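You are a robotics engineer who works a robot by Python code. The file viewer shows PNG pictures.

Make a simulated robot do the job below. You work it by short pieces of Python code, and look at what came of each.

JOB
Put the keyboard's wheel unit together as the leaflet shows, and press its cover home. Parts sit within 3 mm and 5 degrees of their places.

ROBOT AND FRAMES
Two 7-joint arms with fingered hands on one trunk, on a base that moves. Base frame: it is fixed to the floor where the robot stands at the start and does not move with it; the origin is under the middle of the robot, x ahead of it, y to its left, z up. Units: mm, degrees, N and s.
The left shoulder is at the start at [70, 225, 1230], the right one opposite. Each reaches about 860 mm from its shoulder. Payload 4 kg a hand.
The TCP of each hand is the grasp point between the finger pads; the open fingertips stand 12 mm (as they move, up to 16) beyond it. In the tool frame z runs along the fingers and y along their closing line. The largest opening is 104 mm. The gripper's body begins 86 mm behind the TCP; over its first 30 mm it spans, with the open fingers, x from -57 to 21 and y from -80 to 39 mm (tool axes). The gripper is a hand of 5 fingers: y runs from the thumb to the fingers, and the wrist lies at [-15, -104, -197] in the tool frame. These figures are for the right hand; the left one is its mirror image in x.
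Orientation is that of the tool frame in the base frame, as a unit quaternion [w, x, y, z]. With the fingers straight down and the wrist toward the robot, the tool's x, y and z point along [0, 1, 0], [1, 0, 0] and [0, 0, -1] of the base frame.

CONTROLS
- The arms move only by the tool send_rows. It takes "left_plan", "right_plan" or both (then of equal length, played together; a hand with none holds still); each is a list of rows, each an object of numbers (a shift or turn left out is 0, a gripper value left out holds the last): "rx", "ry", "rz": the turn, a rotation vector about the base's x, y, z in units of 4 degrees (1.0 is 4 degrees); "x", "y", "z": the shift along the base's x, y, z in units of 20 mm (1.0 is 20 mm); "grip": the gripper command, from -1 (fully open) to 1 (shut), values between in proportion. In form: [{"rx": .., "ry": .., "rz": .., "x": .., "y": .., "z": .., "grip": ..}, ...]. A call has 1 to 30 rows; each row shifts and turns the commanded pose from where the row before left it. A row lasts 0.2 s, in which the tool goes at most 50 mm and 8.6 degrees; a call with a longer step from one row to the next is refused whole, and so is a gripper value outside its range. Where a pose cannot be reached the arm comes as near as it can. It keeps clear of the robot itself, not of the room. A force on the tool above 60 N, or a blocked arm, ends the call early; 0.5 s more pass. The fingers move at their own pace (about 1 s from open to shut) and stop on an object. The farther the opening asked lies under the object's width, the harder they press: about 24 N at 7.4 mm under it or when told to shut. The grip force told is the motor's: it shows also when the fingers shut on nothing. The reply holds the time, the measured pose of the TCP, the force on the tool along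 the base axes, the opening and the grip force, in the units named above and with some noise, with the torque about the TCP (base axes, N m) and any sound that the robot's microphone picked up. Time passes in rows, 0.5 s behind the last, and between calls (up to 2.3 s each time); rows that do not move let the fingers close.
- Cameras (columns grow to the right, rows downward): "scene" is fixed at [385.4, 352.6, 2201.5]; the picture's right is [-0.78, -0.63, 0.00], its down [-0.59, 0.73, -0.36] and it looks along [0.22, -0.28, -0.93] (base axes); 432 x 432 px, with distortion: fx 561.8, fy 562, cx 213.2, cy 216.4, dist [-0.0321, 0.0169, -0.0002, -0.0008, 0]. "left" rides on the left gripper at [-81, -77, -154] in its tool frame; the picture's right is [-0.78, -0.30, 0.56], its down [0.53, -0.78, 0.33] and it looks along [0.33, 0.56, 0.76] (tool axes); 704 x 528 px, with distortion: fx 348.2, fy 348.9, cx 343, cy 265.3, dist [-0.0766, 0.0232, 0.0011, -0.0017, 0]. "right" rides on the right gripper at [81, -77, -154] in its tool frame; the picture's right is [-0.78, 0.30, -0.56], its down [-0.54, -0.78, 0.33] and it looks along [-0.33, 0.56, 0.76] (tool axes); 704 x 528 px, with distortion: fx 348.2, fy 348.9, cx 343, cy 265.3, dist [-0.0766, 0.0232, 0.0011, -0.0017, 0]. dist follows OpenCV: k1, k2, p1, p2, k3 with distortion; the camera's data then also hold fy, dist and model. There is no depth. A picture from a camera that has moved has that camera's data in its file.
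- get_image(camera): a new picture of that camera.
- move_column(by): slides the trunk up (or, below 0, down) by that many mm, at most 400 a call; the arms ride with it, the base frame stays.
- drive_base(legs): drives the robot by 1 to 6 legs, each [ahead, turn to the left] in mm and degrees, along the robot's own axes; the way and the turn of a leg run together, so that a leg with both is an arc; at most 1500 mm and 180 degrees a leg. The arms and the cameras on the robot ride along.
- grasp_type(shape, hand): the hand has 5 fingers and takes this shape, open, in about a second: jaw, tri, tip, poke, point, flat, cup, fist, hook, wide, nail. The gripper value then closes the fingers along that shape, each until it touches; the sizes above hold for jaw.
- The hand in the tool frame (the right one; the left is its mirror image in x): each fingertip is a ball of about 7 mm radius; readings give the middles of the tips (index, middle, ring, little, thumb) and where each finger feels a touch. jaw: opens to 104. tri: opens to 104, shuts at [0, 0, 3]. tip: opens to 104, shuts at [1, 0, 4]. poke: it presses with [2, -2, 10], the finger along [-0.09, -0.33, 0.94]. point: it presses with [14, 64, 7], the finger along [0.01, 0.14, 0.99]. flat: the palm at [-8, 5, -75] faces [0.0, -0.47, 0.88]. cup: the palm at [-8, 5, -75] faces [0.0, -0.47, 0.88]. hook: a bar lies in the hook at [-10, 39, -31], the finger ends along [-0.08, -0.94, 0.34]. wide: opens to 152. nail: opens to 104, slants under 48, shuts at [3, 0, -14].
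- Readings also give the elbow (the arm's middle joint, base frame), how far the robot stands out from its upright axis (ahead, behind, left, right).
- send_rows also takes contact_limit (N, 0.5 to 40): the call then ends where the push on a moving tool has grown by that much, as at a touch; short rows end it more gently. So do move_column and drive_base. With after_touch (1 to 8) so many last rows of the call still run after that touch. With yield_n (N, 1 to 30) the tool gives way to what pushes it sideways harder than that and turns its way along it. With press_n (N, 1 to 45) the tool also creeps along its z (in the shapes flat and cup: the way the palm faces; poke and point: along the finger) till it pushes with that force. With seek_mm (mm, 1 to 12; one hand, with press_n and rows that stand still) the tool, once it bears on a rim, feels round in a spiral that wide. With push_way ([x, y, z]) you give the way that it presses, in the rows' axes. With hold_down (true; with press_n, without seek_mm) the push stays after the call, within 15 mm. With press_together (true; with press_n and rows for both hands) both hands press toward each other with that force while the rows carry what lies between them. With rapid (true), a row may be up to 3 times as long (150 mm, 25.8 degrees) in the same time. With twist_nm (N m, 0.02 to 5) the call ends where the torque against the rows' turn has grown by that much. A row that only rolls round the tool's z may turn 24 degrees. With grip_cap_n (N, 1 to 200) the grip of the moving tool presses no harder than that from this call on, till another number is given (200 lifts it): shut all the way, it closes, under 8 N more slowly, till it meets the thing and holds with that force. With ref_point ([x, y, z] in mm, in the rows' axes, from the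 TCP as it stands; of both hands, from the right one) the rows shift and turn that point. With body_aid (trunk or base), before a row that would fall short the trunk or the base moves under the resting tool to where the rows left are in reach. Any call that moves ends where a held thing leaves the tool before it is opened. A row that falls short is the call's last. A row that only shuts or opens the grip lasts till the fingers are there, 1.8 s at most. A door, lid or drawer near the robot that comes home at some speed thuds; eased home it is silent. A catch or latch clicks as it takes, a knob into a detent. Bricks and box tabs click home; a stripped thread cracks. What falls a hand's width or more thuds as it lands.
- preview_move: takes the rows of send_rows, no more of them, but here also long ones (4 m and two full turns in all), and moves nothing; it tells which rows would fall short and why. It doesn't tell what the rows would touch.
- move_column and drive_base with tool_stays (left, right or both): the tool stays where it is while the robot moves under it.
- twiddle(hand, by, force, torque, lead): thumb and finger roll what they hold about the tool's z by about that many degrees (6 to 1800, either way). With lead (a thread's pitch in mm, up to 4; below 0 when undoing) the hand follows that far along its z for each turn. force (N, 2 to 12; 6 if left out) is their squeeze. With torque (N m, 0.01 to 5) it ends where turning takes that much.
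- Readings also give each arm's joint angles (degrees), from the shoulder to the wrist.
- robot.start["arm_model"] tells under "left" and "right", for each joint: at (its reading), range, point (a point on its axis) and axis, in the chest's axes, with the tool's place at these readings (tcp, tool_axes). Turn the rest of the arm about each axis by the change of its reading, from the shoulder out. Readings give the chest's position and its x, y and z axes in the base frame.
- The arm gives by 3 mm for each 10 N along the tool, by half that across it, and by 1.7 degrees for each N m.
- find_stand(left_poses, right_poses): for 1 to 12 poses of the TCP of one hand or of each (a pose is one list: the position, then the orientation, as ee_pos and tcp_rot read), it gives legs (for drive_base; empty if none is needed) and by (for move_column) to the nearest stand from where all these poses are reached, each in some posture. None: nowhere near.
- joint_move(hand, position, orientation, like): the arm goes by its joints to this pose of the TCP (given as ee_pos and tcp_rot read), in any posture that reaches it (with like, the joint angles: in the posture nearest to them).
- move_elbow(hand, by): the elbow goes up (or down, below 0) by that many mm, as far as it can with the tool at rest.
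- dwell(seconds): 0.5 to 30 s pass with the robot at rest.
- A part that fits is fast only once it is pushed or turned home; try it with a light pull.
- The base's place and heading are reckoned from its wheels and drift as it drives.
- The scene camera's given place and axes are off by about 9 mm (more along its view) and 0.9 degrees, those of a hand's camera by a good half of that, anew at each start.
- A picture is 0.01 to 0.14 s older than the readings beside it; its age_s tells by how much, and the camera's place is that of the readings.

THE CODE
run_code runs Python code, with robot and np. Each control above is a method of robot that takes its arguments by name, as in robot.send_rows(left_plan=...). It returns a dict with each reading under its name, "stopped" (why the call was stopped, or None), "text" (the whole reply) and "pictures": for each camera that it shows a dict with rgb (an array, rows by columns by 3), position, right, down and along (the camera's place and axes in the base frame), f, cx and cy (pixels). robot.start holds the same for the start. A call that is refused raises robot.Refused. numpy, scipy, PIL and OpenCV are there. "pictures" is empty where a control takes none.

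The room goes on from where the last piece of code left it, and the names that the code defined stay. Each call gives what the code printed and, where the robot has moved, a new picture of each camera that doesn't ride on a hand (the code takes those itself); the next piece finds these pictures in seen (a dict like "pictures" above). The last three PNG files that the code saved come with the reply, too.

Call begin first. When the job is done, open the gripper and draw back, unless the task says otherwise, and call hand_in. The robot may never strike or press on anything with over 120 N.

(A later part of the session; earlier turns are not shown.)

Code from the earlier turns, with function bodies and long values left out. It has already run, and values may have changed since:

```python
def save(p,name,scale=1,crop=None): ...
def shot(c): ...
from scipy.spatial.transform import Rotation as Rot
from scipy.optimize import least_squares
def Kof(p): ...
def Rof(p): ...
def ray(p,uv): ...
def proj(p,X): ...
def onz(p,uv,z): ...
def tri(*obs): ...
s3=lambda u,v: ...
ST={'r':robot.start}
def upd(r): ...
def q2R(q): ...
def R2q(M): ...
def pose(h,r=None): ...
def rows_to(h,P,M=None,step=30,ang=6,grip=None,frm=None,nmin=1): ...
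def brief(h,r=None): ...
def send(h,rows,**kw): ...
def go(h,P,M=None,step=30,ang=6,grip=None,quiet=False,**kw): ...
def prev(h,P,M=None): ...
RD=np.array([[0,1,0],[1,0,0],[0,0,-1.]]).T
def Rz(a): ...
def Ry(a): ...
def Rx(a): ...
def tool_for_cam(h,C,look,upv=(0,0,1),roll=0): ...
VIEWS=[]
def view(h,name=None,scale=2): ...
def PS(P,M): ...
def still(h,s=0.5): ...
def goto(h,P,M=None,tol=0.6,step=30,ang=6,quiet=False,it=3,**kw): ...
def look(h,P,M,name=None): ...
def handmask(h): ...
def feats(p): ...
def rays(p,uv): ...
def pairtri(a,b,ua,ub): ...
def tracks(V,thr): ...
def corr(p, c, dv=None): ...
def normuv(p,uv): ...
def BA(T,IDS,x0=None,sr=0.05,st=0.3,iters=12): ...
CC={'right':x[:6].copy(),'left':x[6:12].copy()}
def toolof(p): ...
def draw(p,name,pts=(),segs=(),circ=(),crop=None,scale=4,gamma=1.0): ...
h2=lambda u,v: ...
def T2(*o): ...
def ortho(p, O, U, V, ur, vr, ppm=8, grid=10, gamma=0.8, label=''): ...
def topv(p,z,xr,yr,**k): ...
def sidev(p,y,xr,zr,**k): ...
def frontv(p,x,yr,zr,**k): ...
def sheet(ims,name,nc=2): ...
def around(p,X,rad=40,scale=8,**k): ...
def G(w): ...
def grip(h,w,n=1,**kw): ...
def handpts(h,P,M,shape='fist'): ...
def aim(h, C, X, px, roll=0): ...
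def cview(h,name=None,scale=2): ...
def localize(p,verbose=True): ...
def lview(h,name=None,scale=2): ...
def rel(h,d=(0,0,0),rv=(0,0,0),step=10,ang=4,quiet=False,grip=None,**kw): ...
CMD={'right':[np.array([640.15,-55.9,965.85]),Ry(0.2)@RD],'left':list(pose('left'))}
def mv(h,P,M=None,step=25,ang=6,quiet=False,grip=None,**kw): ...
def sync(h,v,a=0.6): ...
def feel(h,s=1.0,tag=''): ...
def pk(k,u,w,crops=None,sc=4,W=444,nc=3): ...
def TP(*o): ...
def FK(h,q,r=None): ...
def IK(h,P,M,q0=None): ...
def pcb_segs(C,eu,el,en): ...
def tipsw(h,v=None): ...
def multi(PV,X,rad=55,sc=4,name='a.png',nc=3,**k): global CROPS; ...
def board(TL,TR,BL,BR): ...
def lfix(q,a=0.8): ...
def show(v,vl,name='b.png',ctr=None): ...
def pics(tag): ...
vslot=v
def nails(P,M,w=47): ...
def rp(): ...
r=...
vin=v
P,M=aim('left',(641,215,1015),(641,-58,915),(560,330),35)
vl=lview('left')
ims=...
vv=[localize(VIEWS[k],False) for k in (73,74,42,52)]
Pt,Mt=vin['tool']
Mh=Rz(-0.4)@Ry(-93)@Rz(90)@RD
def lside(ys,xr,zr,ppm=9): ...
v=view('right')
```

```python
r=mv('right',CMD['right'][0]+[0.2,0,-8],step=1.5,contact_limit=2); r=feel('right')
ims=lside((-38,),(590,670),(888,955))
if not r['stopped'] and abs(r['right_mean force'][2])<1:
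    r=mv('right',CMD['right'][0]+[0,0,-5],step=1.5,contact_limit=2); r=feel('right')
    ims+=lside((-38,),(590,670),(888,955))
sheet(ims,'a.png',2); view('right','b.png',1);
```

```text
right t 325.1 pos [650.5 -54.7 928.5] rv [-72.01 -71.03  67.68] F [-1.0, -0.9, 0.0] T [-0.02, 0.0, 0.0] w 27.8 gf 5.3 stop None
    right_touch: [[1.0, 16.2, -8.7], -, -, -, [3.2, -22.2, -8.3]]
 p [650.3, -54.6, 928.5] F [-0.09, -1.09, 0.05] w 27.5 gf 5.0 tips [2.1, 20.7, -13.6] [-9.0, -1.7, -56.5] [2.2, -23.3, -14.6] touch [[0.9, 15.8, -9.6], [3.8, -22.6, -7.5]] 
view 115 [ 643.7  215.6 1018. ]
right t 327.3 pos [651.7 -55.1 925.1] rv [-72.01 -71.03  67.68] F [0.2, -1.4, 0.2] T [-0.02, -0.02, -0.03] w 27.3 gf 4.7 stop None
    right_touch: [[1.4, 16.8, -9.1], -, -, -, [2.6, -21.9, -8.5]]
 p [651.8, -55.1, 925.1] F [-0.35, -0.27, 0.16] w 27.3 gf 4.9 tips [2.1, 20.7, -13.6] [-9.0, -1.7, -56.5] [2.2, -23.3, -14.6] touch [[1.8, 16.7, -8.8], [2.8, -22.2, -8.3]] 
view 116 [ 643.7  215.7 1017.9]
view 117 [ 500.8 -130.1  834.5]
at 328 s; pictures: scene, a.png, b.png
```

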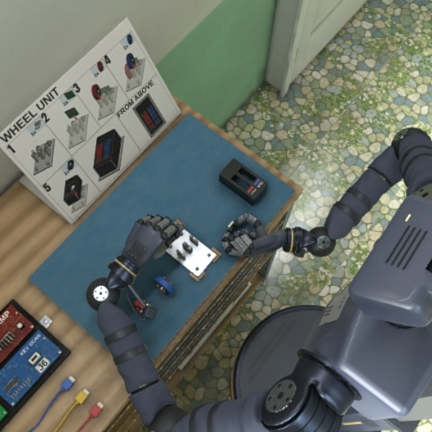

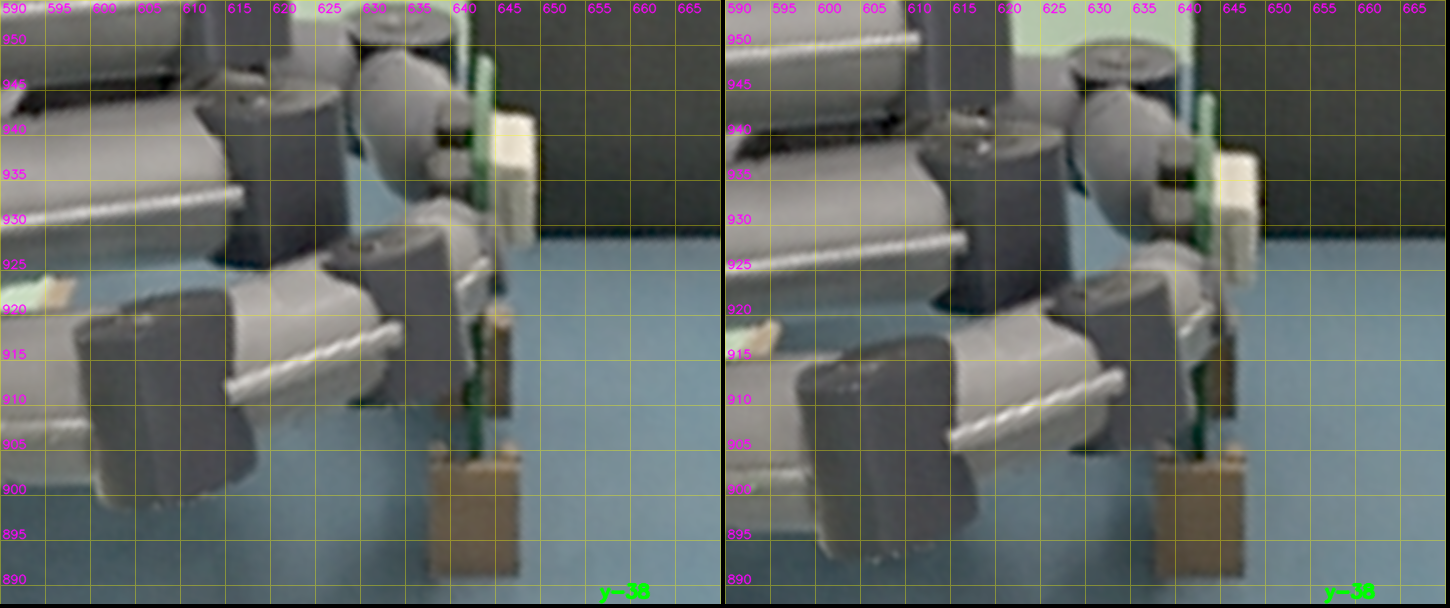

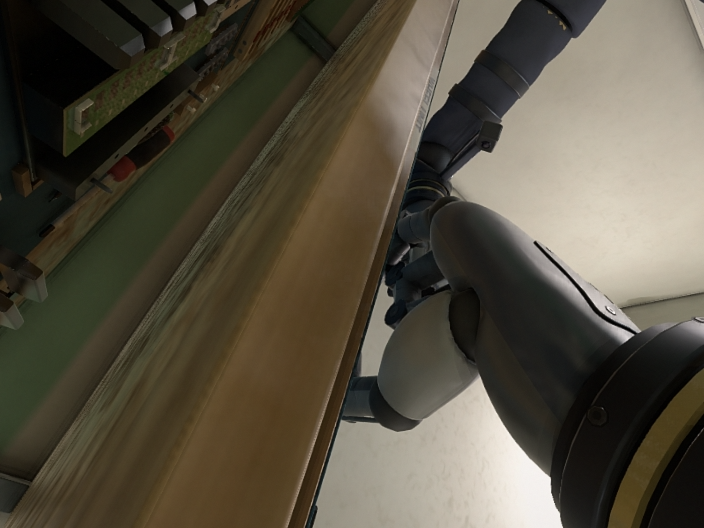

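```python
grip('right',47,n=5); feel('right'); ims=lside((-38,),(590,670),(888,955))
mv('right',CMD['right'][0]+[0,-2,1],step=2,contact_limit=2,quiet=True)
mv('right',CMD['right'][0]+[-20,0,4],step=3,contact_limit=2)
mv('right',CMD['right'][0]+[0,0,45],step=10); ims+=lside((-38,),(590,670),(888,955))
sheet(ims,'a.png',2)
```

```text
w 47.1 gf 0.1 F [-0.1, -0.2, -0.3] [[0.5, 30.9, -14.3], [-8.9, -4.5, -46.7], [-24.9, -7.4, -54.8], [-36.0, -7.2, -62.3], [1.3, -30.3, -13.8]] None
 p [652.0, -55.1, 925.1] F [0.58, -0.03, 0.13] w 46.9 gf 0.1 tips [0.5, 30.9, -14.3] [-8.9, -4.5, -46.7] [1.4, -30.4, -14.6] touch [[2.1, -31.0, -7.4]] 
view 118 [ 643.8  215.8 1017.9]
right t 333.2 pos [649.1 -58.  925.2] rv [-72.01 -71.03  67.68] F [0.0, 0.0, -0.1] T [0.0, -0.01, 0.04] w 47.0 gf 0.1 stop stopped in row 3 (right hand): the force on the tool changed by as much as was asked; the commanded pose now lies on the row's line, as far along as the tool got
    right_touch: [-, -, -, -, [0.5, -32.4, -8.3]]
['time_s: 333.2', 'left_ee_pos: [726.4, 45.3, 1010.0]']
right t 334.7 pos [647.8 -55.4 972.7] rv [-72.01 -71.03  67.68] F [0.4, 0.0, -0.2] T [0.02, -0.02, 0.02] w 46.9 gf 0.0 stop None
    right_touch: [-, -, -, -, [2.0, -30.7, -7.3]]
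  OFF by 3.8340579025361867
view 119 [ 643.7  215.8 1017.9]
at 335 s; pictures: scene, a.png
```

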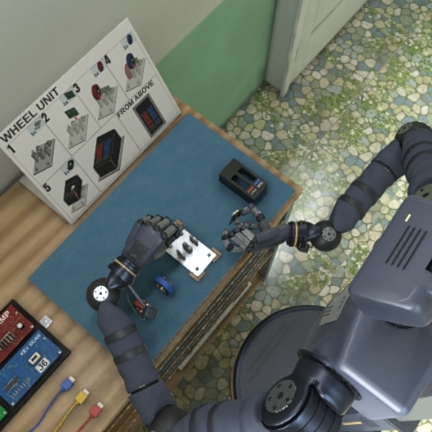

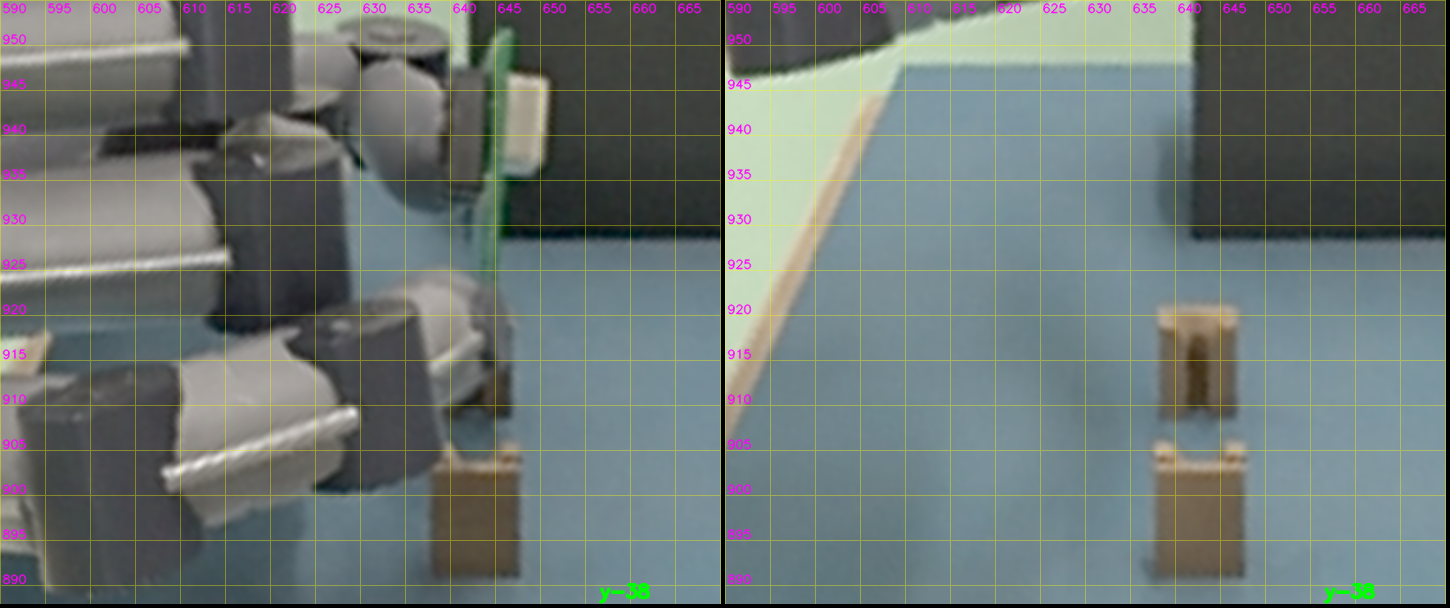

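```python
v=corr(view('right'),CC['right']); q=corr(view('left'),CC['left'],vl['dv'])
Pt,Mt=toolof(VIEWS[-2]); print(Pt)
sheet([draw(v,None,crop=(260,230,430,440),scale=4,gamma=0.45),sidev(q,-85,(590,680),(920,1010),ppm=9,grid=5,gamma=0.55)],'a.png',2)
sheet([ortho(v,Pt+Mt@[0,0,-8.5],Mt[:,1],Mt[:,0],(35,-65),(-30,45),ppm=9,grid=5,gamma=0.45)],'b.png',1)
```

```text
view 120 [ 497.2 -131.2  882.2]
view 121 [ 643.7  215.8 1017.9]
[647.38 -55.43 971.62]
at 335 s; pictures: a.png, b.png
```

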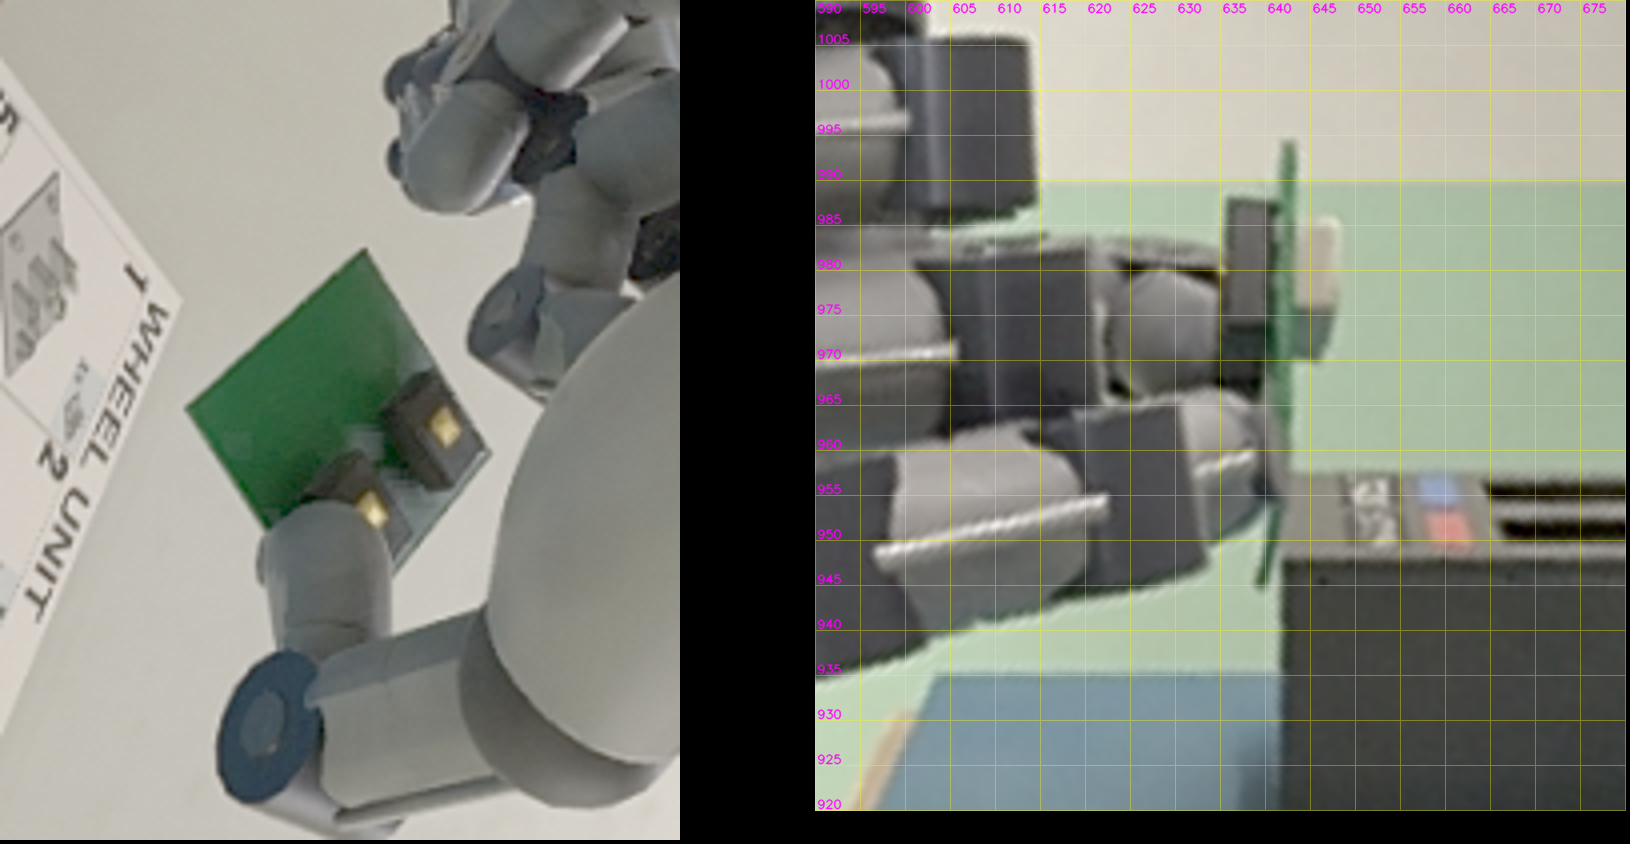

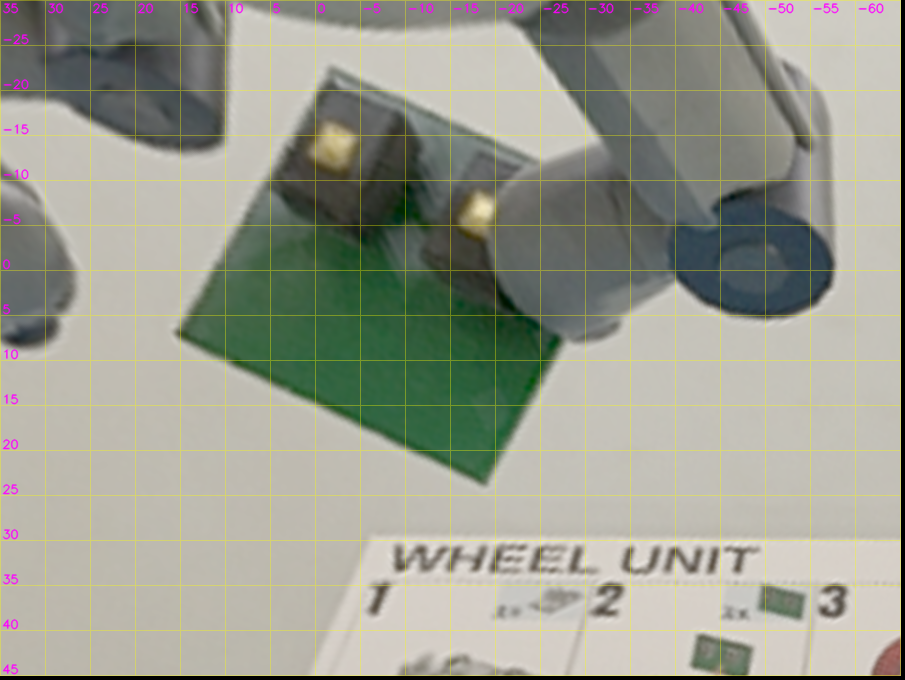

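```python
CMD['right']=[np.array([647.5,-55.4,972.1]),CMD['right'][1]]
mv('right',[648.5,-50,953],step=2.5); feel('right')
r=upd(robot.grasp_type(shape='point',hand='left')); print(r['left_fingertips'])
def inhand(name=None,z=-8.5):
    v=corr(view('right'),CC['right']); Pt,Mt=toolof(VIEWS[-1]); print('cam TCP',Pt)
    return ortho(v,Pt+Mt@[0,0,z],Mt[:,1],Mt[:,0],(35,-55),(-40,35),ppm=8,grid=5,gamma=0.45)
a=inhand(); vl=lview('left')
sheet([a,sidev(vl,-70,(600,675),(900,985),ppm=7,grid=5,gamma=0.55)],'a.png',2); save(vl,'b.png',1)
```

```text
right t 336.8 pos [650.6 -51.3 951. ] rv [-72.01 -71.03  67.68] F [-0.2, -0.8, -0.2] T [-0.03, -0.01, -0.03] w 47.5 gf 0.1 stop None
    right_touch: [-, -, -, -, [1.0, -32.4, -7.8]]
  OFF by 3.1780497164141543
 p [650.6, -51.4, 951.2] F [0.03, -0.05, -0.22] w 47.4 gf 0.0 tips [0.5, 30.9, -14.3] [-8.9, -4.5, -46.7] [0.8, -31.0, -14.1] touch [[1.2, -32.4, -8.1]] 
[[-13.9, 63.7, -1.2], [9.4, -8.1, -53.1], [25.4, -9.1, -59.2], [36.8, -10.4, -61.3], [-18.1, 32.9, -27.7]]
view 122 [ 499.8 -126.3  863.3]
cam TCP [649.85 -50.31 952.74]
view 123 [ 643.7  215.8 1017.9]
  loc n 88 inl 68 dv [ 0.07  0.09 -0.06 -0.93 -0.17 -0.18] sd [0.24 0.28 0.26] | TCP [ 726.45   44.56 1010.78] rv [-42.76 -49.74 -82.65]
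at 339 s; pictures: scene, a.png, b.png
```

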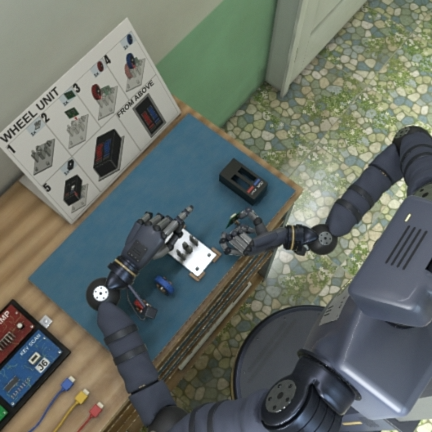

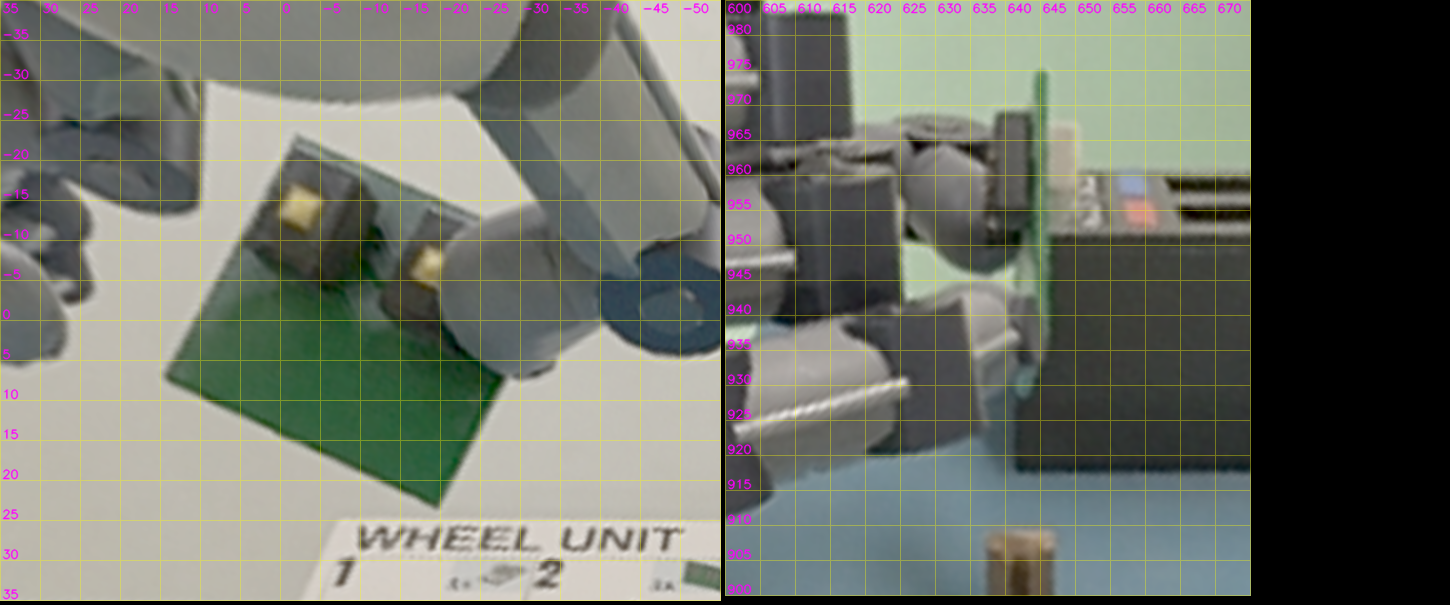

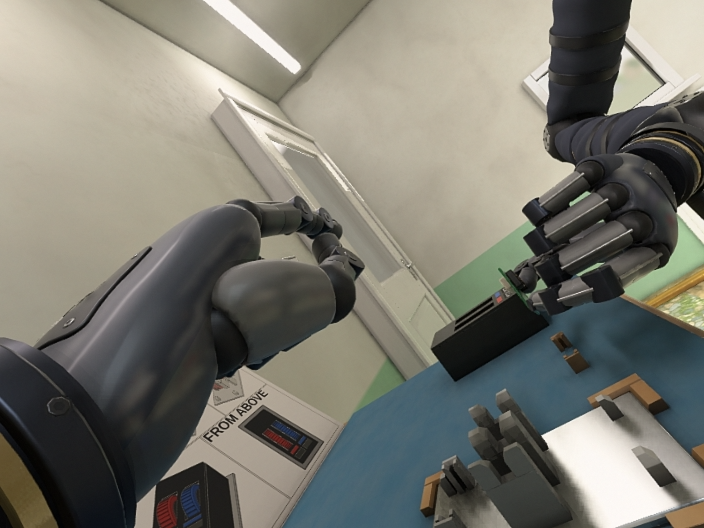

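```python
LT=np.array([-13.9,63.7,-1.2]); ML=Ry(10)@Rz(-90)@RD
POSE_A=[CMD['left'][0].copy(),CMD['left'][1].copy()]
def ltip(X,**k): return mv('left',np.array(X,float)-ML@LT,ML,**k)
P=np.array([690,0,1050])-ML@LT; print(robot.preview_move(left_plan=rows_to('left',P,ML,frm=CMD['left']))['text'])
ltip([690,0,1050])
P=np.array([644.3,-53,968])-ML@LT; print(robot.preview_move(left_plan=rows_to('left',P,ML,frm=CMD['left']))['text'])
ltip([644.3,-53,1005],step=10,contact_limit=3); still('left'); v=lview('left'); sync('left',v,0.8)
ltip([644.3,-53,991],step=3,contact_limit=2); still('left'); v=lview('left'); sync('left',v); print(v['tool'][0]+v['tool'][1]@LT)
sheet([inhand(z=-6),draw(v,None,crop=(250,150,450,350),scale=3,gamma=0.6)],'a.png',2)
```

```text
every row is in reach
left fingertips at the last pose, as now bent (base frame): [[691.0, 1.0, 1050.0], [722.0, 73.0, 1097.0], [739.0, 74.0, 1102.0], [751.0, 75.0, 1100.0], [691.0, 32.0, 1077.0]]
left t 342.1 pos [ 704.    66.  1047.7] rv [ -7.75   8.11 -89.75] F [0.1, 0.1, 0.4] T [0.0, 0.0, 0.01] w 0.1 gf 0.0 stop None
    right_touch: [-, -, -, -, [1.1, -32.6, -8.3]]
every row is in reach
left fingertips at the last pose, as now bent (base frame): [[645.0, -51.0, 967.0], [678.0, 20.0, 1019.0], [694.0, 21.0, 1022.0], [707.0, 22.0, 1024.0], [646.0, -19.0, 995.0]]
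left t 346.0 pos [ 659.5   10.7 1002.2] rv [ -7.75   7.93 -89.87] F [0.1, -0.9, -0.4] T [-0.01, 0.05, -0.01] w 0.1 gf 0.0 stop None
    right_touch: [-, -, -, -, [1.4, -32.8, -8.4]]
view 124 [ 608.    87.9 1167.7]
  loc n 26 inl 22 dv [ 0.03 -0.    0.03 -0.36  0.94  0.54] sd [0.24 0.28 0.38] | TCP [ 659.76   12.28 1001.69] rv [ -7.84   7.98 -89.76]
  sync [1.98 1.58 0.29] [ 0.09  0.07 -0.02]
left t 347.9 pos [656.3  11.5 987.9] rv [ -7.84   8.02 -89.86] F [-0.5, -0.1, -0.1] T [0.0, -0.03, 0.0] w 0.1 gf 0.1 stop None
    right_touch: [-, -, -, -, [1.2, -32.3, -7.7]]
view 125 [ 603.8   88.9 1154.9]
  loc n 14 inl 11 dv [ 0.    0.02  0.03  0.13 -0.31 -0.18] sd [0.23 0.26 0.34] | TCP [655.94  12.   988.16] rv [ -7.9    8.   -89.72]
  sync [-1.84  1.3   0.75] [0.07 0.13 0.02]
[642.49 -51.7  991.71]
view 126 [ 499.4 -126.   863.1]
cam TCP [649.45 -50.02 952.56]
at 348 s; pictures: scene, a.png
```

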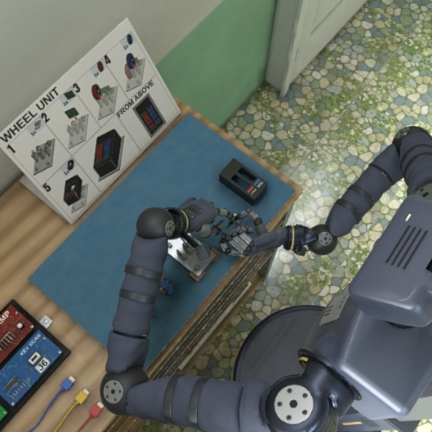

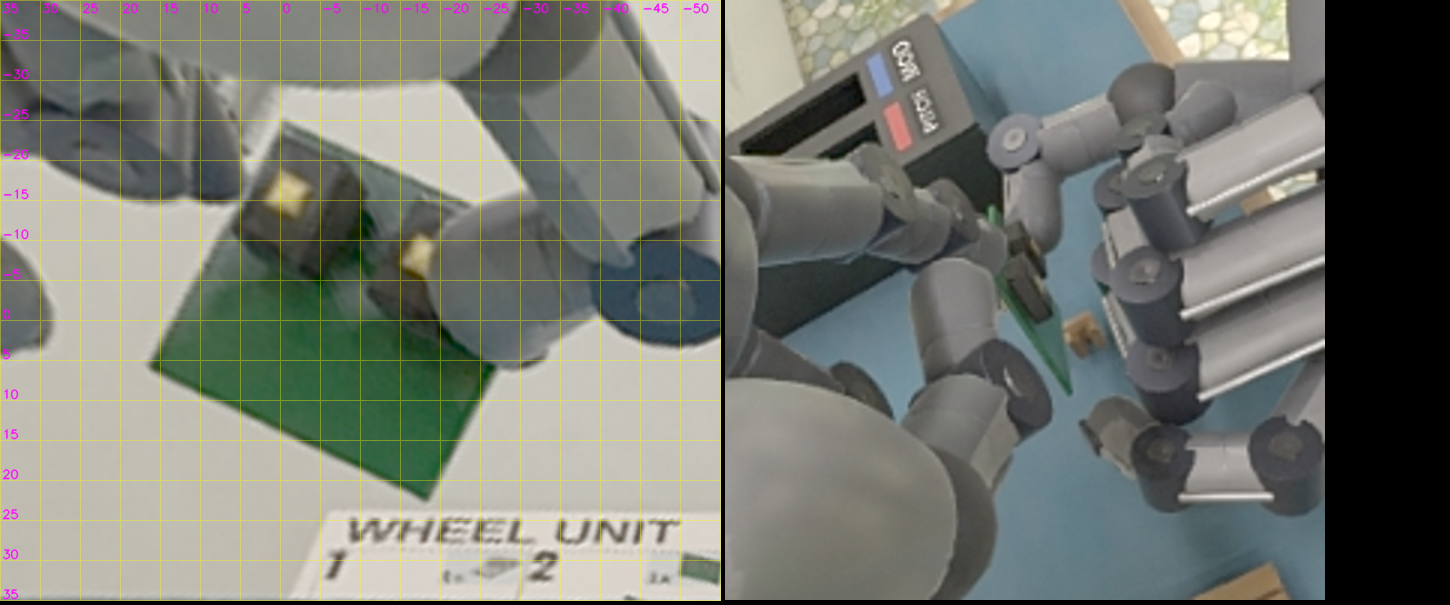

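```python
vR=corr(VIEWS[-1],CC['right']); PtR,MtR=toolof(VIEWS[-1])
def from_ortho(v,Pt,Mt,y,x,z=-6): return proj(v,Pt+Mt@[x,y,z])[0]
BW,BH=19.85,17.8
def bpts(x):
    R_=Rot.from_rotvec(x[3:]).as_matrix(); f=lambda u,l,n=0.8: x[:3]+R_@np.array([-n,l,u])
    return dict(TL=f(BH,BW),TR=f(BH,-BW),BL=f(-BH,BW),BR=f(-BH,-BW),g1=f(6.8,9.7,5.6),g2=f(6.8,-9.7,5.6)),R_
def bfit(obs,x0):
    def f(x):
        d,_=bpts(x); return np.concatenate([proj(q,d[k])[0]-uv for q,k,uv in obs])
    s=least_squares(f,x0); print('res',s.fun.round(1),'\nC',s.x[:3],'rv',np.degrees(s.x[3:])); return s.x
obs=[(vR,k,from_ortho(vR,PtR,MtR,y,x)) for k,y,x in (('BL',16.4,6),('TL',-0.3,-25),('BR',-18.5,22.3),('g1',-1,-16))]+[(v,'BL',(365.2,280.5)),(v,'TR',(338.8,218.8))]
xb=bfit(obs,np.array([643,-60,955,0.47,0,0.])); print(bpts(xb)[0])
```

```text
res [ 0.4  0.5  0.4  0.2  0.2  0.2 -1.1 -0.3  0.5  0.8  0.  -0.3] 
C [642.99 -59.81 953.46] rv [25.88 -0.11 -2.57]
{'TL': array([642.83, -49.7 , 978.14]), 'TR': array([641.13, -85.38, 960.82]), 'BL': array([643.25, -34.17, 946.11]), 'BR': array([641.55, -69.85, 928.79]), 'g1': array([637.73, -53.81, 963.85]), 'g2': array([636.9 , -71.25, 955.39])}
at 348 s; pictures: none, as the robot has not moved
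```

```python
ims=[]
for X in ((642.8,-52.5,984),(642.8,-52,979.5)):
    r=ltip(X,step=1.5,contact_limit=2.5); r=feel('left'); print('   R',r['right_mean force'],r.get('right_touch')); ims.append(inhand(z=-7))
sheet(ims,'a.png',2)
```

```text
left t 349.8 pos [657.5   9.8 981.7] rv [ -7.84   8.02 -89.75] F [0.2, 0.2, 0.0] T [-0.04, -0.01, 0.01] w 0.1 gf 0.0 stop None
    right_touch: [-, -, -, -, [2.5, -32.1, -7.8]]
 p [657.4, 9.7, 981.7] F [-0.02, -0.04, 0.15] w 0.1 gf 0.1 tips [-14.6, 62.4, 0.0] [10.5, -7.5, -56.9] [-18.4, 30.8, -27.1] touch [] 
   R [0.02, -0.15, -0.27] [None, None, None, None, [1.4, -32.2, -8.0]]
view 127 [ 499.4 -126.   863.1]
cam TCP [649.45 -50.02 952.56]
left t 351.9 pos [657.3   9.5 975. ] rv [ -7.84   8.02 -89.75] F [-0.6, 0.3, -0.2] T [0.03, 0.0, 0.04] w 0.1 gf 0.0 stop None
 p [657.4, 9.4, 975.1] F [-0.21, 0.03, 0.16] w 0.1 gf 0.0 tips [-14.6, 62.4, 0.0] [10.5, -7.5, -56.9] [-18.4, 30.8, -27.1] touch [] 
   R [0.1, 0.18, 0.04] None
view 128 [ 499.4 -126.   863.1]
cam TCP [649.45 -50.02 952.55]
at 353 s; pictures: scene, a.png
```

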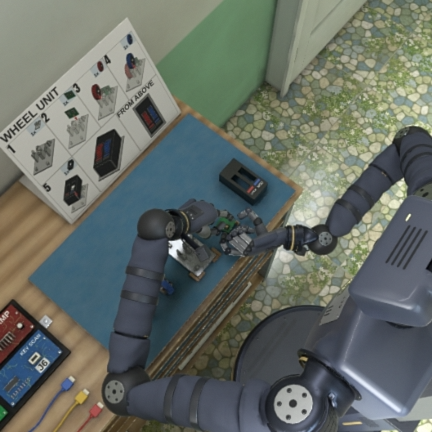

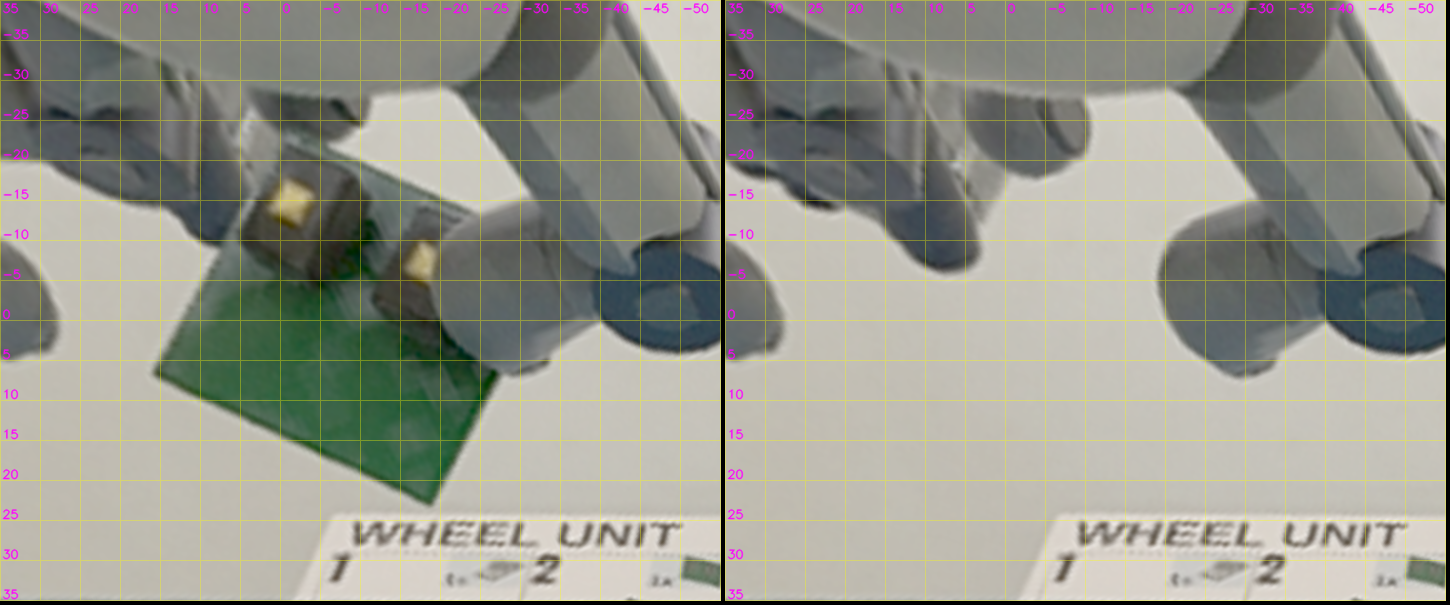

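```python
print(ST['r']['text'][-300:])
ltip([660,-20,1030],step=12)
mv('right',[640,-56,1000],step=12)
r=upd(robot.grasp_type(shape='fist',hand='left'))
mv('left',POSE_A[0]+[0,40,10],POSE_A[1])
mv('right',[680,-50,990],Rz(-0.4)@Ry(-45)@Rz(90)@RD)
mv('right',[690,-50,985],Rz(60)@RD); still('right'); v3=lview('right','b.png',1); sync('right',v3)
mv('right',[660,-130,985],Rz(30)@RD); still('right'); v4=lview('right')
mv('right',[700,-120,985],RD); still('right'); v2=lview('right'); vl=lview('left')
PV=[v2,v3,v4,vl]; multi(PV,(641,-58,902),rad=55)
```

```text
-70.7, -49.9, 12.7]
right_elbow: [416.7, -456.4, 1025.3]
trunk travel left (down, up): [-724.0, 216.0]
robot x, y, heading: [217.2, -2.1, 0.5]
stands out: [541.0, 270.0, 451.0, 519.0]
chest position: [221.4, -0.8, 1231.1]
chest axes: [[1.0, 0.0049, -0.0001], [-0.0049, 1.0, 0.0], [0.0001, 0.0, 1.0]]
left t 354.7 pos [ 673.4   41.7 1027.2] rv [ -7.75   7.93 -89.75] F [0.6, -0.4, -0.5] T [-0.01, -0.03, 0.04] w 0.1 gf 0.1 stop None
right t 356.1 pos [642.  -56.5 998.4] rv [-72.01 -71.03  67.68] F [1.1, -0.6, -0.3] T [-0.01, 0.01, -0.02] w 47.3 gf 0.1 stop None
left t 360.3 pos [ 726.9   82.1 1020.6] rv [-42.47 -50.15 -82.49] F [0.1, 0.0, -0.8] T [-0.02, -0.03, -0.03] w 96.1 gf 0.1 stop None
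right t 362.6 pos [680.1 -50.7 988.5] rv [-35.36 -35.36  84.4 ] F [-1.3, -1.1, -0.4] T [0.0, 0.0, 0.02] w 47.3 gf 0.0 stop None
right t 364.9 pos [691.8 -50.7 982.5] rv [ 0.34 -0.17 59.87] F [0.1, -0.5, 0.4] T [0.01, 0.01, 0.01] w 47.3 gf 0.0 stop None
  OFF by 3.1591137997862377
view 129 [ 583.9  -75.4 1135.2]
  loc n 256 inl 226 dv [ 0.04  0.1  -0.07 -0.94 -0.67  0.65] sd [0.14 0.2  0.2 ] | TCP [692.19 -49.87 982.  ] rv [ 0.19 -0.17 59.89]
  sync [ 2.19  0.13 -3.  ] [ 0.24 -0.05 -0.11]
right t 366.7 pos [ 661.  -130.6  983.7] rv [ 0.33 -0.16 29.49] F [-0.3, 0.4, -0.2] T [0.02, -0.01, 0.0] w 47.3 gf 0.2 stop None
view 130 [ 552.2  -99.7 1138. ]
  loc n 385 inl 337 dv [ 0.02  0.03  0.08  1.12  1.33 -0.08] sd [0.11 0.3  0.3 ] | TCP [ 660.75 -130.21  983.85] rv [ 0.23 -0.15 29.83]
right t 368.6 pos [ 700.1 -122.2  983.9] rv [-0.24 -0.08 -0.4 ] F [-0.5, -0.5, 0.2] T [-0.03, -0.05, -0.01] w 47.3 gf 0.0 stop None
view 131 [ 623.3  -39.4 1137.9]
  loc n 258 inl 228 dv [-0.05  0.03 -0.04 -0.11  0.34 -0.04] sd [0.12 0.17 0.24] | TCP [ 699.8  -121.63  984.23] rv [-0.28 -0.03 -0.21]
view 132 [ 642.4  253.1 1026.4]
  loc n 71 inl 47 dv [-0.02 -0.04 -0.06  0.39 -0.3   0.79] sd [0.26 0.33 0.29] | TCP [ 726.76   81.87 1020.35] rv [-42.5  -49.88 -82.7 ]
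at 369 s; pictures: scene, b.png, a.png
```

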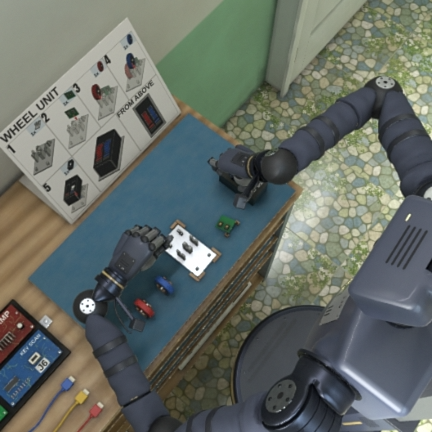

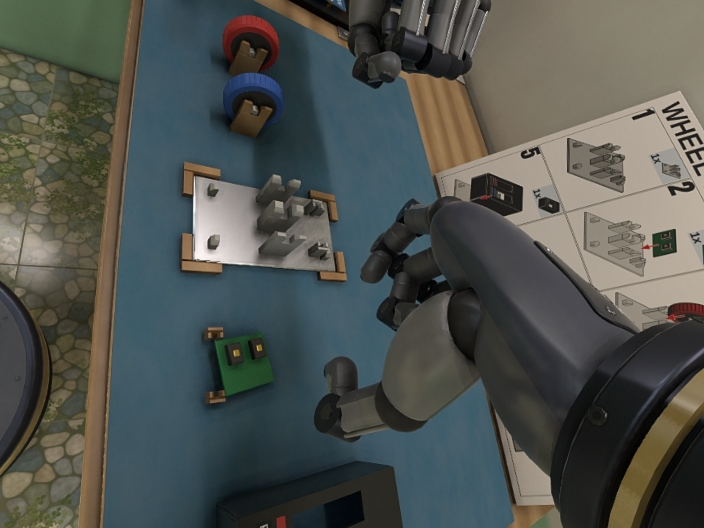

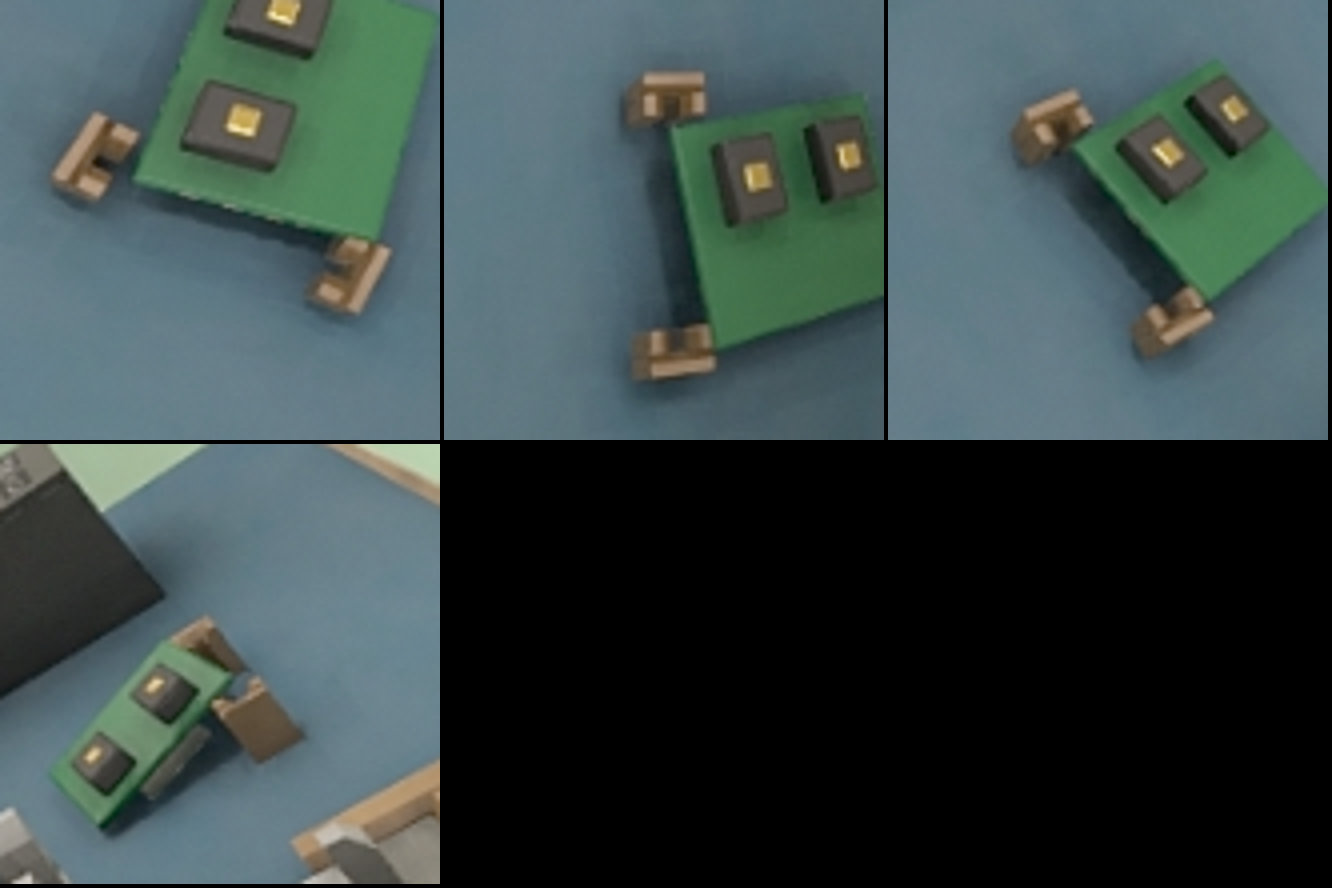

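```python
multi(PV,(662,-60,902),rad=55)
```

```text
at 369 s; pictures: a.png
```

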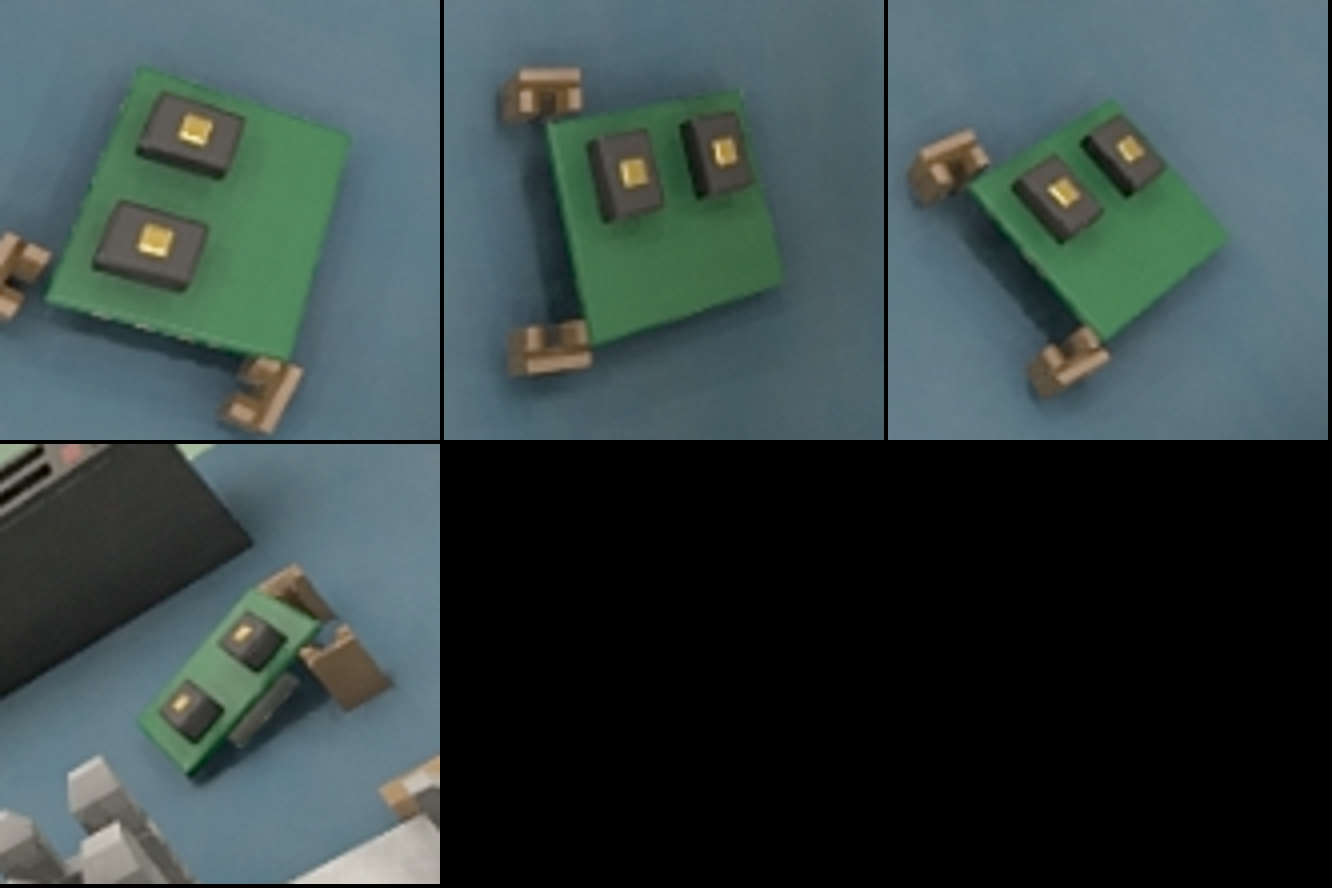

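```python
TL=TP((0,47,299),(1,549,123),(2,970,182),(3,320,624))
TR=TP((0,138,66),(1,741,89),(2,1113,99),(3,187,771))
BL=TP((0,288,358),(1,593,342),(2,1102,338),(3,254,589))
BR=TP((0,351,137),(1,784,284),(2,1229,236),(3,137,722))
C,eu,el,en=board(TL,TR,BL,BR); BOARD=(C.copy(),eu.copy(),el.copy(),en.copy())
```

```text
[641.38 -43.45 905.59] [0.47 0.47 0.34 0.51]
[679.03 -37.35 896.29] [0.27 0.69 0.49 0.65]
[647.33 -78.61 905.16] [0.34 0.29 0.04 0.18]
[685.05 -72.69 895.62] [0.28 0.3  0.27 0.29]
39.26199874941295 39.35594364412769 35.66736818927298 35.84843447435399
[663.2  -58.02 900.67] [-0.17  0.99  0.02] [-0.96 -0.17  0.24] [0.24 0.03 0.97] yaw 99.62904461468025 pitch 0.8878222116740725 roll 13.852040175338216
at 369 s; pictures: none, as the robot has not moved
```

```python
sync('right',v2,0.8)
NOTCH=np.array([1.5,-0.3,-9.6])
def settle_to(h,P,M,tol=(0.8,0.8,0.5),n=5,**kw):
    # bring the true (camera-located) TCP to P; tol in the tool's axes
    for i in range(n):
        still(h); v=localize(view(h),False); e=v['tool'][0]-P; et=M.T@e; print('   err tool',et)
        if np.all(np.abs(et)<=tol) or i==n-1: break
        sync(h,v,0.7)
        r=mv(h,P,M,step=1.5,quiet=True,contact_limit=2.5)
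        if r['stopped']: still(h); v=localize(view(h),False); break
    return v
Mg=np.array([el,eu,-en]).T; print(np.linalg.det(Mg))
Xp=C+1.5*el-0.8*en; Pg=Xp-Mg@NOTCH
grip('right',44,n=2)
mv('right',Pg+[0,0,80],Mg)
mv('right',Pg-25*Mg[:,2],Mg,step=12); still('right'); v=lview('right'); sync('right',v,0.8)
mv('right',Pg-3*Mg[:,2],Mg,step=4,contact_limit=2); still('right'); v=lview('right'); sync('right',v)
mv('right',Pg,Mg,step=1.5,contact_limit=2)
v=settle_to('right',Pg,Mg); feel('right'); print('board in tool',v['tool'][1].T@(Xp-v['tool'][0]))
draw(v,'a.png',crop=(260,230,450,400),scale=5,gamma=0.6,segs=pcb_segs(*BOARD))
```

```text
sync [-0.2  -1.63 -0.77] [-0.28 -0.03 -0.21]
1.0000000000000002
w 43.9 gf 0.1 F [0.4, 0.1, -0.7] [[0.8, 29.4, -14.3], [-8.9, -4.5, -46.7], [-24.9, -7.4, -54.8], [-37.0, -8.2, -62.8], [1.0, -29.8, -14.5]] None
right t 373.8 pos [661.1 -58.9 971.4] rv [10.91 11.46 99.16] F [-0.5, 0.3, -0.4] T [0.0, -0.01, -0.04] w 44.2 gf 0.1 stop None
right t 375.1 pos [667.3 -56.7 916.3] rv [11.   11.55 99.27] F [0.8, 0.2, -0.2] T [0.01, 0.02, 0.01] w 44.2 gf 0.1 stop None
view 133 [ 639.  -143.  1085.1]
  loc n 86 inl 64 dv [-0.09  0.    0.09  0.45  0.96 -0.34] sd [0.17 0.2  0.35] | TCP [667.83 -56.98 916.69] rv [10.87 11.5  99.17]
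  sync [1.2  0.38 1.84] [-0.11  0.01 -0.01]
right t 377.3 pos [661.3 -57.6 893.5] rv [11.   11.55 99.27] F [-0.7, 0.4, -0.1] T [0.01, 0.0, -0.02] w 44.2 gf 0.0 stop None
view 134 [ 632.7 -141.9 1060.5]
  loc n 77 inl 55 dv [-0.02  0.01  0.    0.37 -0.18  0.81] sd [0.22 0.35 0.29] | TCP [661.54 -56.93 893.29] rv [10.86 11.45 99.17]
  sync [ 0.16  0.98 -0.19] [-0.08 -0.02 -0.01]
right t 378.6 pos [659.  -58.8 890.5] rv [11.   11.55 99.27] F [-0.4, 0.1, 0.6] T [0.0, -0.03, 0.0] w 44.2 gf 0.1 stop None
view 135 [ 631.5 -143.1 1058.4]
   err tool [ 0.56 -0.06 -0.19]
 p [659.0, -58.8, 890.6] F [0.26, 0.17, 0.01] w 44.2 gf 0.1 tips [0.8, 29.4, -14.3] [-8.9, -4.5, -46.7] [1.0, -29.8, -14.5] touch [] 
board in tool [ 0.95 -0.25 -9.41]
at 380 s; pictures: scene, a.png
```

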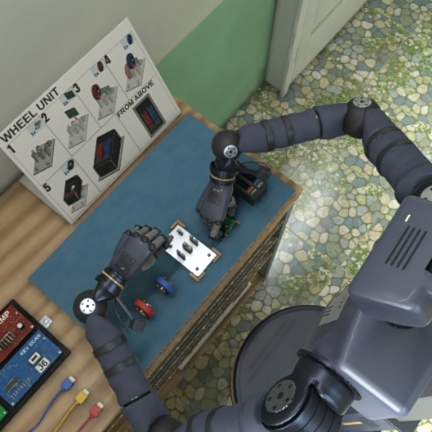

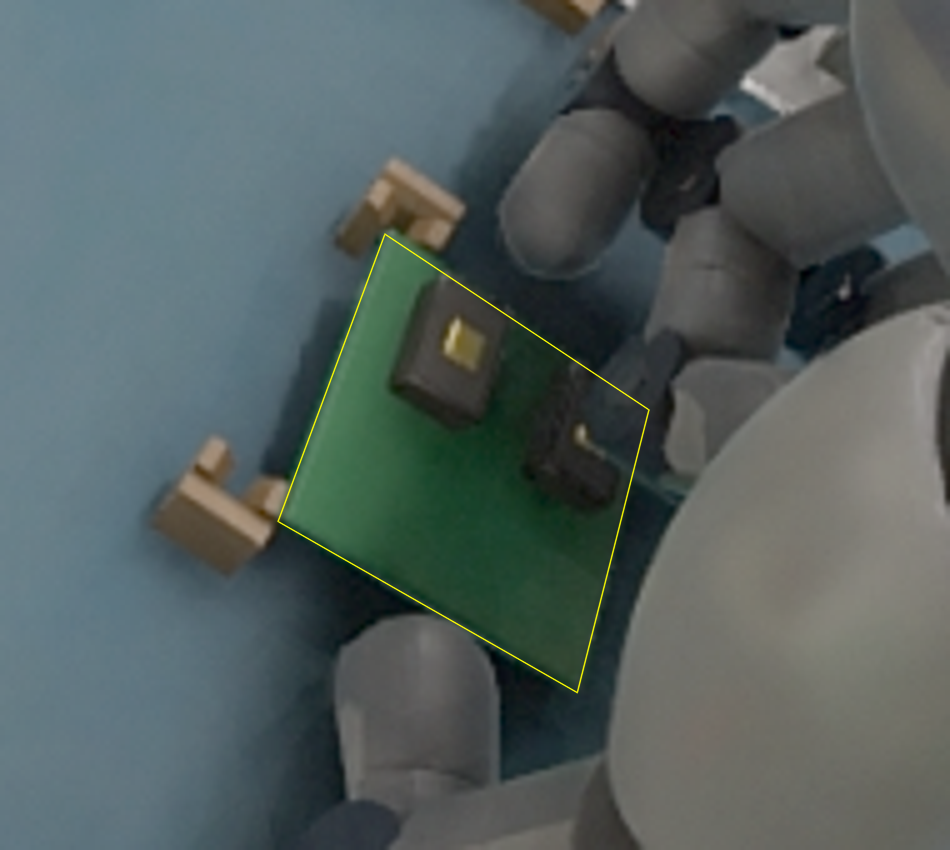

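```python
grip('right',0,n=5,grip_cap_n=4); r=feel('right'); ims=[rp()]
if r['right_width']>25 and r['right_grip_force']>3:
    mv('right',CMD['right'][0]+[0.5,0,5],step=1.5,quiet=True); r=feel('right'); ims.append(rp())
    if r['right_width']>25:
        send('right',[{'z':0.07},{'z':0.07},{'z':-0.07},{'z':-0.07}]*3); r=feel('right'); ims.append(rp())
sheet(ims,'b.png',3)
```

```text
w 31.8 gf 3.7 F [0.4, -0.9, 1.8] [[2.3, 22.2, -13.8], [-9.0, -3.2, -55.1], [-24.9, -5.1, -62.1], [-35.7, -5.7, -67.2], [2.2, -24.8, -15.6]] None
 p [659.2, -58.7, 891.5] F [0.78, -0.06, 1.74] w 31.8 gf 4.1 tips [2.3, 22.2, -13.8] [-9.0, -3.4, -55.7] [2.2, -24.8, -15.6] touch [[-1.1, 17.2, -8.5], [3.0, -18.9, -9.6]] 
view 136 [ 630.5 -143.9 1059.3]
 p [659.9, -59.5, 894.0] F [0.0, 0.04, -0.2] w 31.3 gf 3.6 tips [2.3, 22.2, -13.8] [-9.0, -3.4, -55.7] [2.2, -24.8, -15.6] touch [[-1.8, 16.9, -7.5], [1.6, -18.9, -9.2]] 
view 137 [ 631.2 -142.5 1062.6]
 p [659.9, -59.3, 894.8] F [0.0, -0.13, -0.01] w 29.9 gf 3.5 tips [3.1, 21.4, -13.8] [-9.0, -3.4, -55.7] [1.1, -25.0, -13.8] touch [[-2.1, 16.2, -8.3], [0.2, -19.1, -7.9]] 
view 138 [ 632.9 -143.9 1062.9]
at 389 s; pictures: scene, b.png
```

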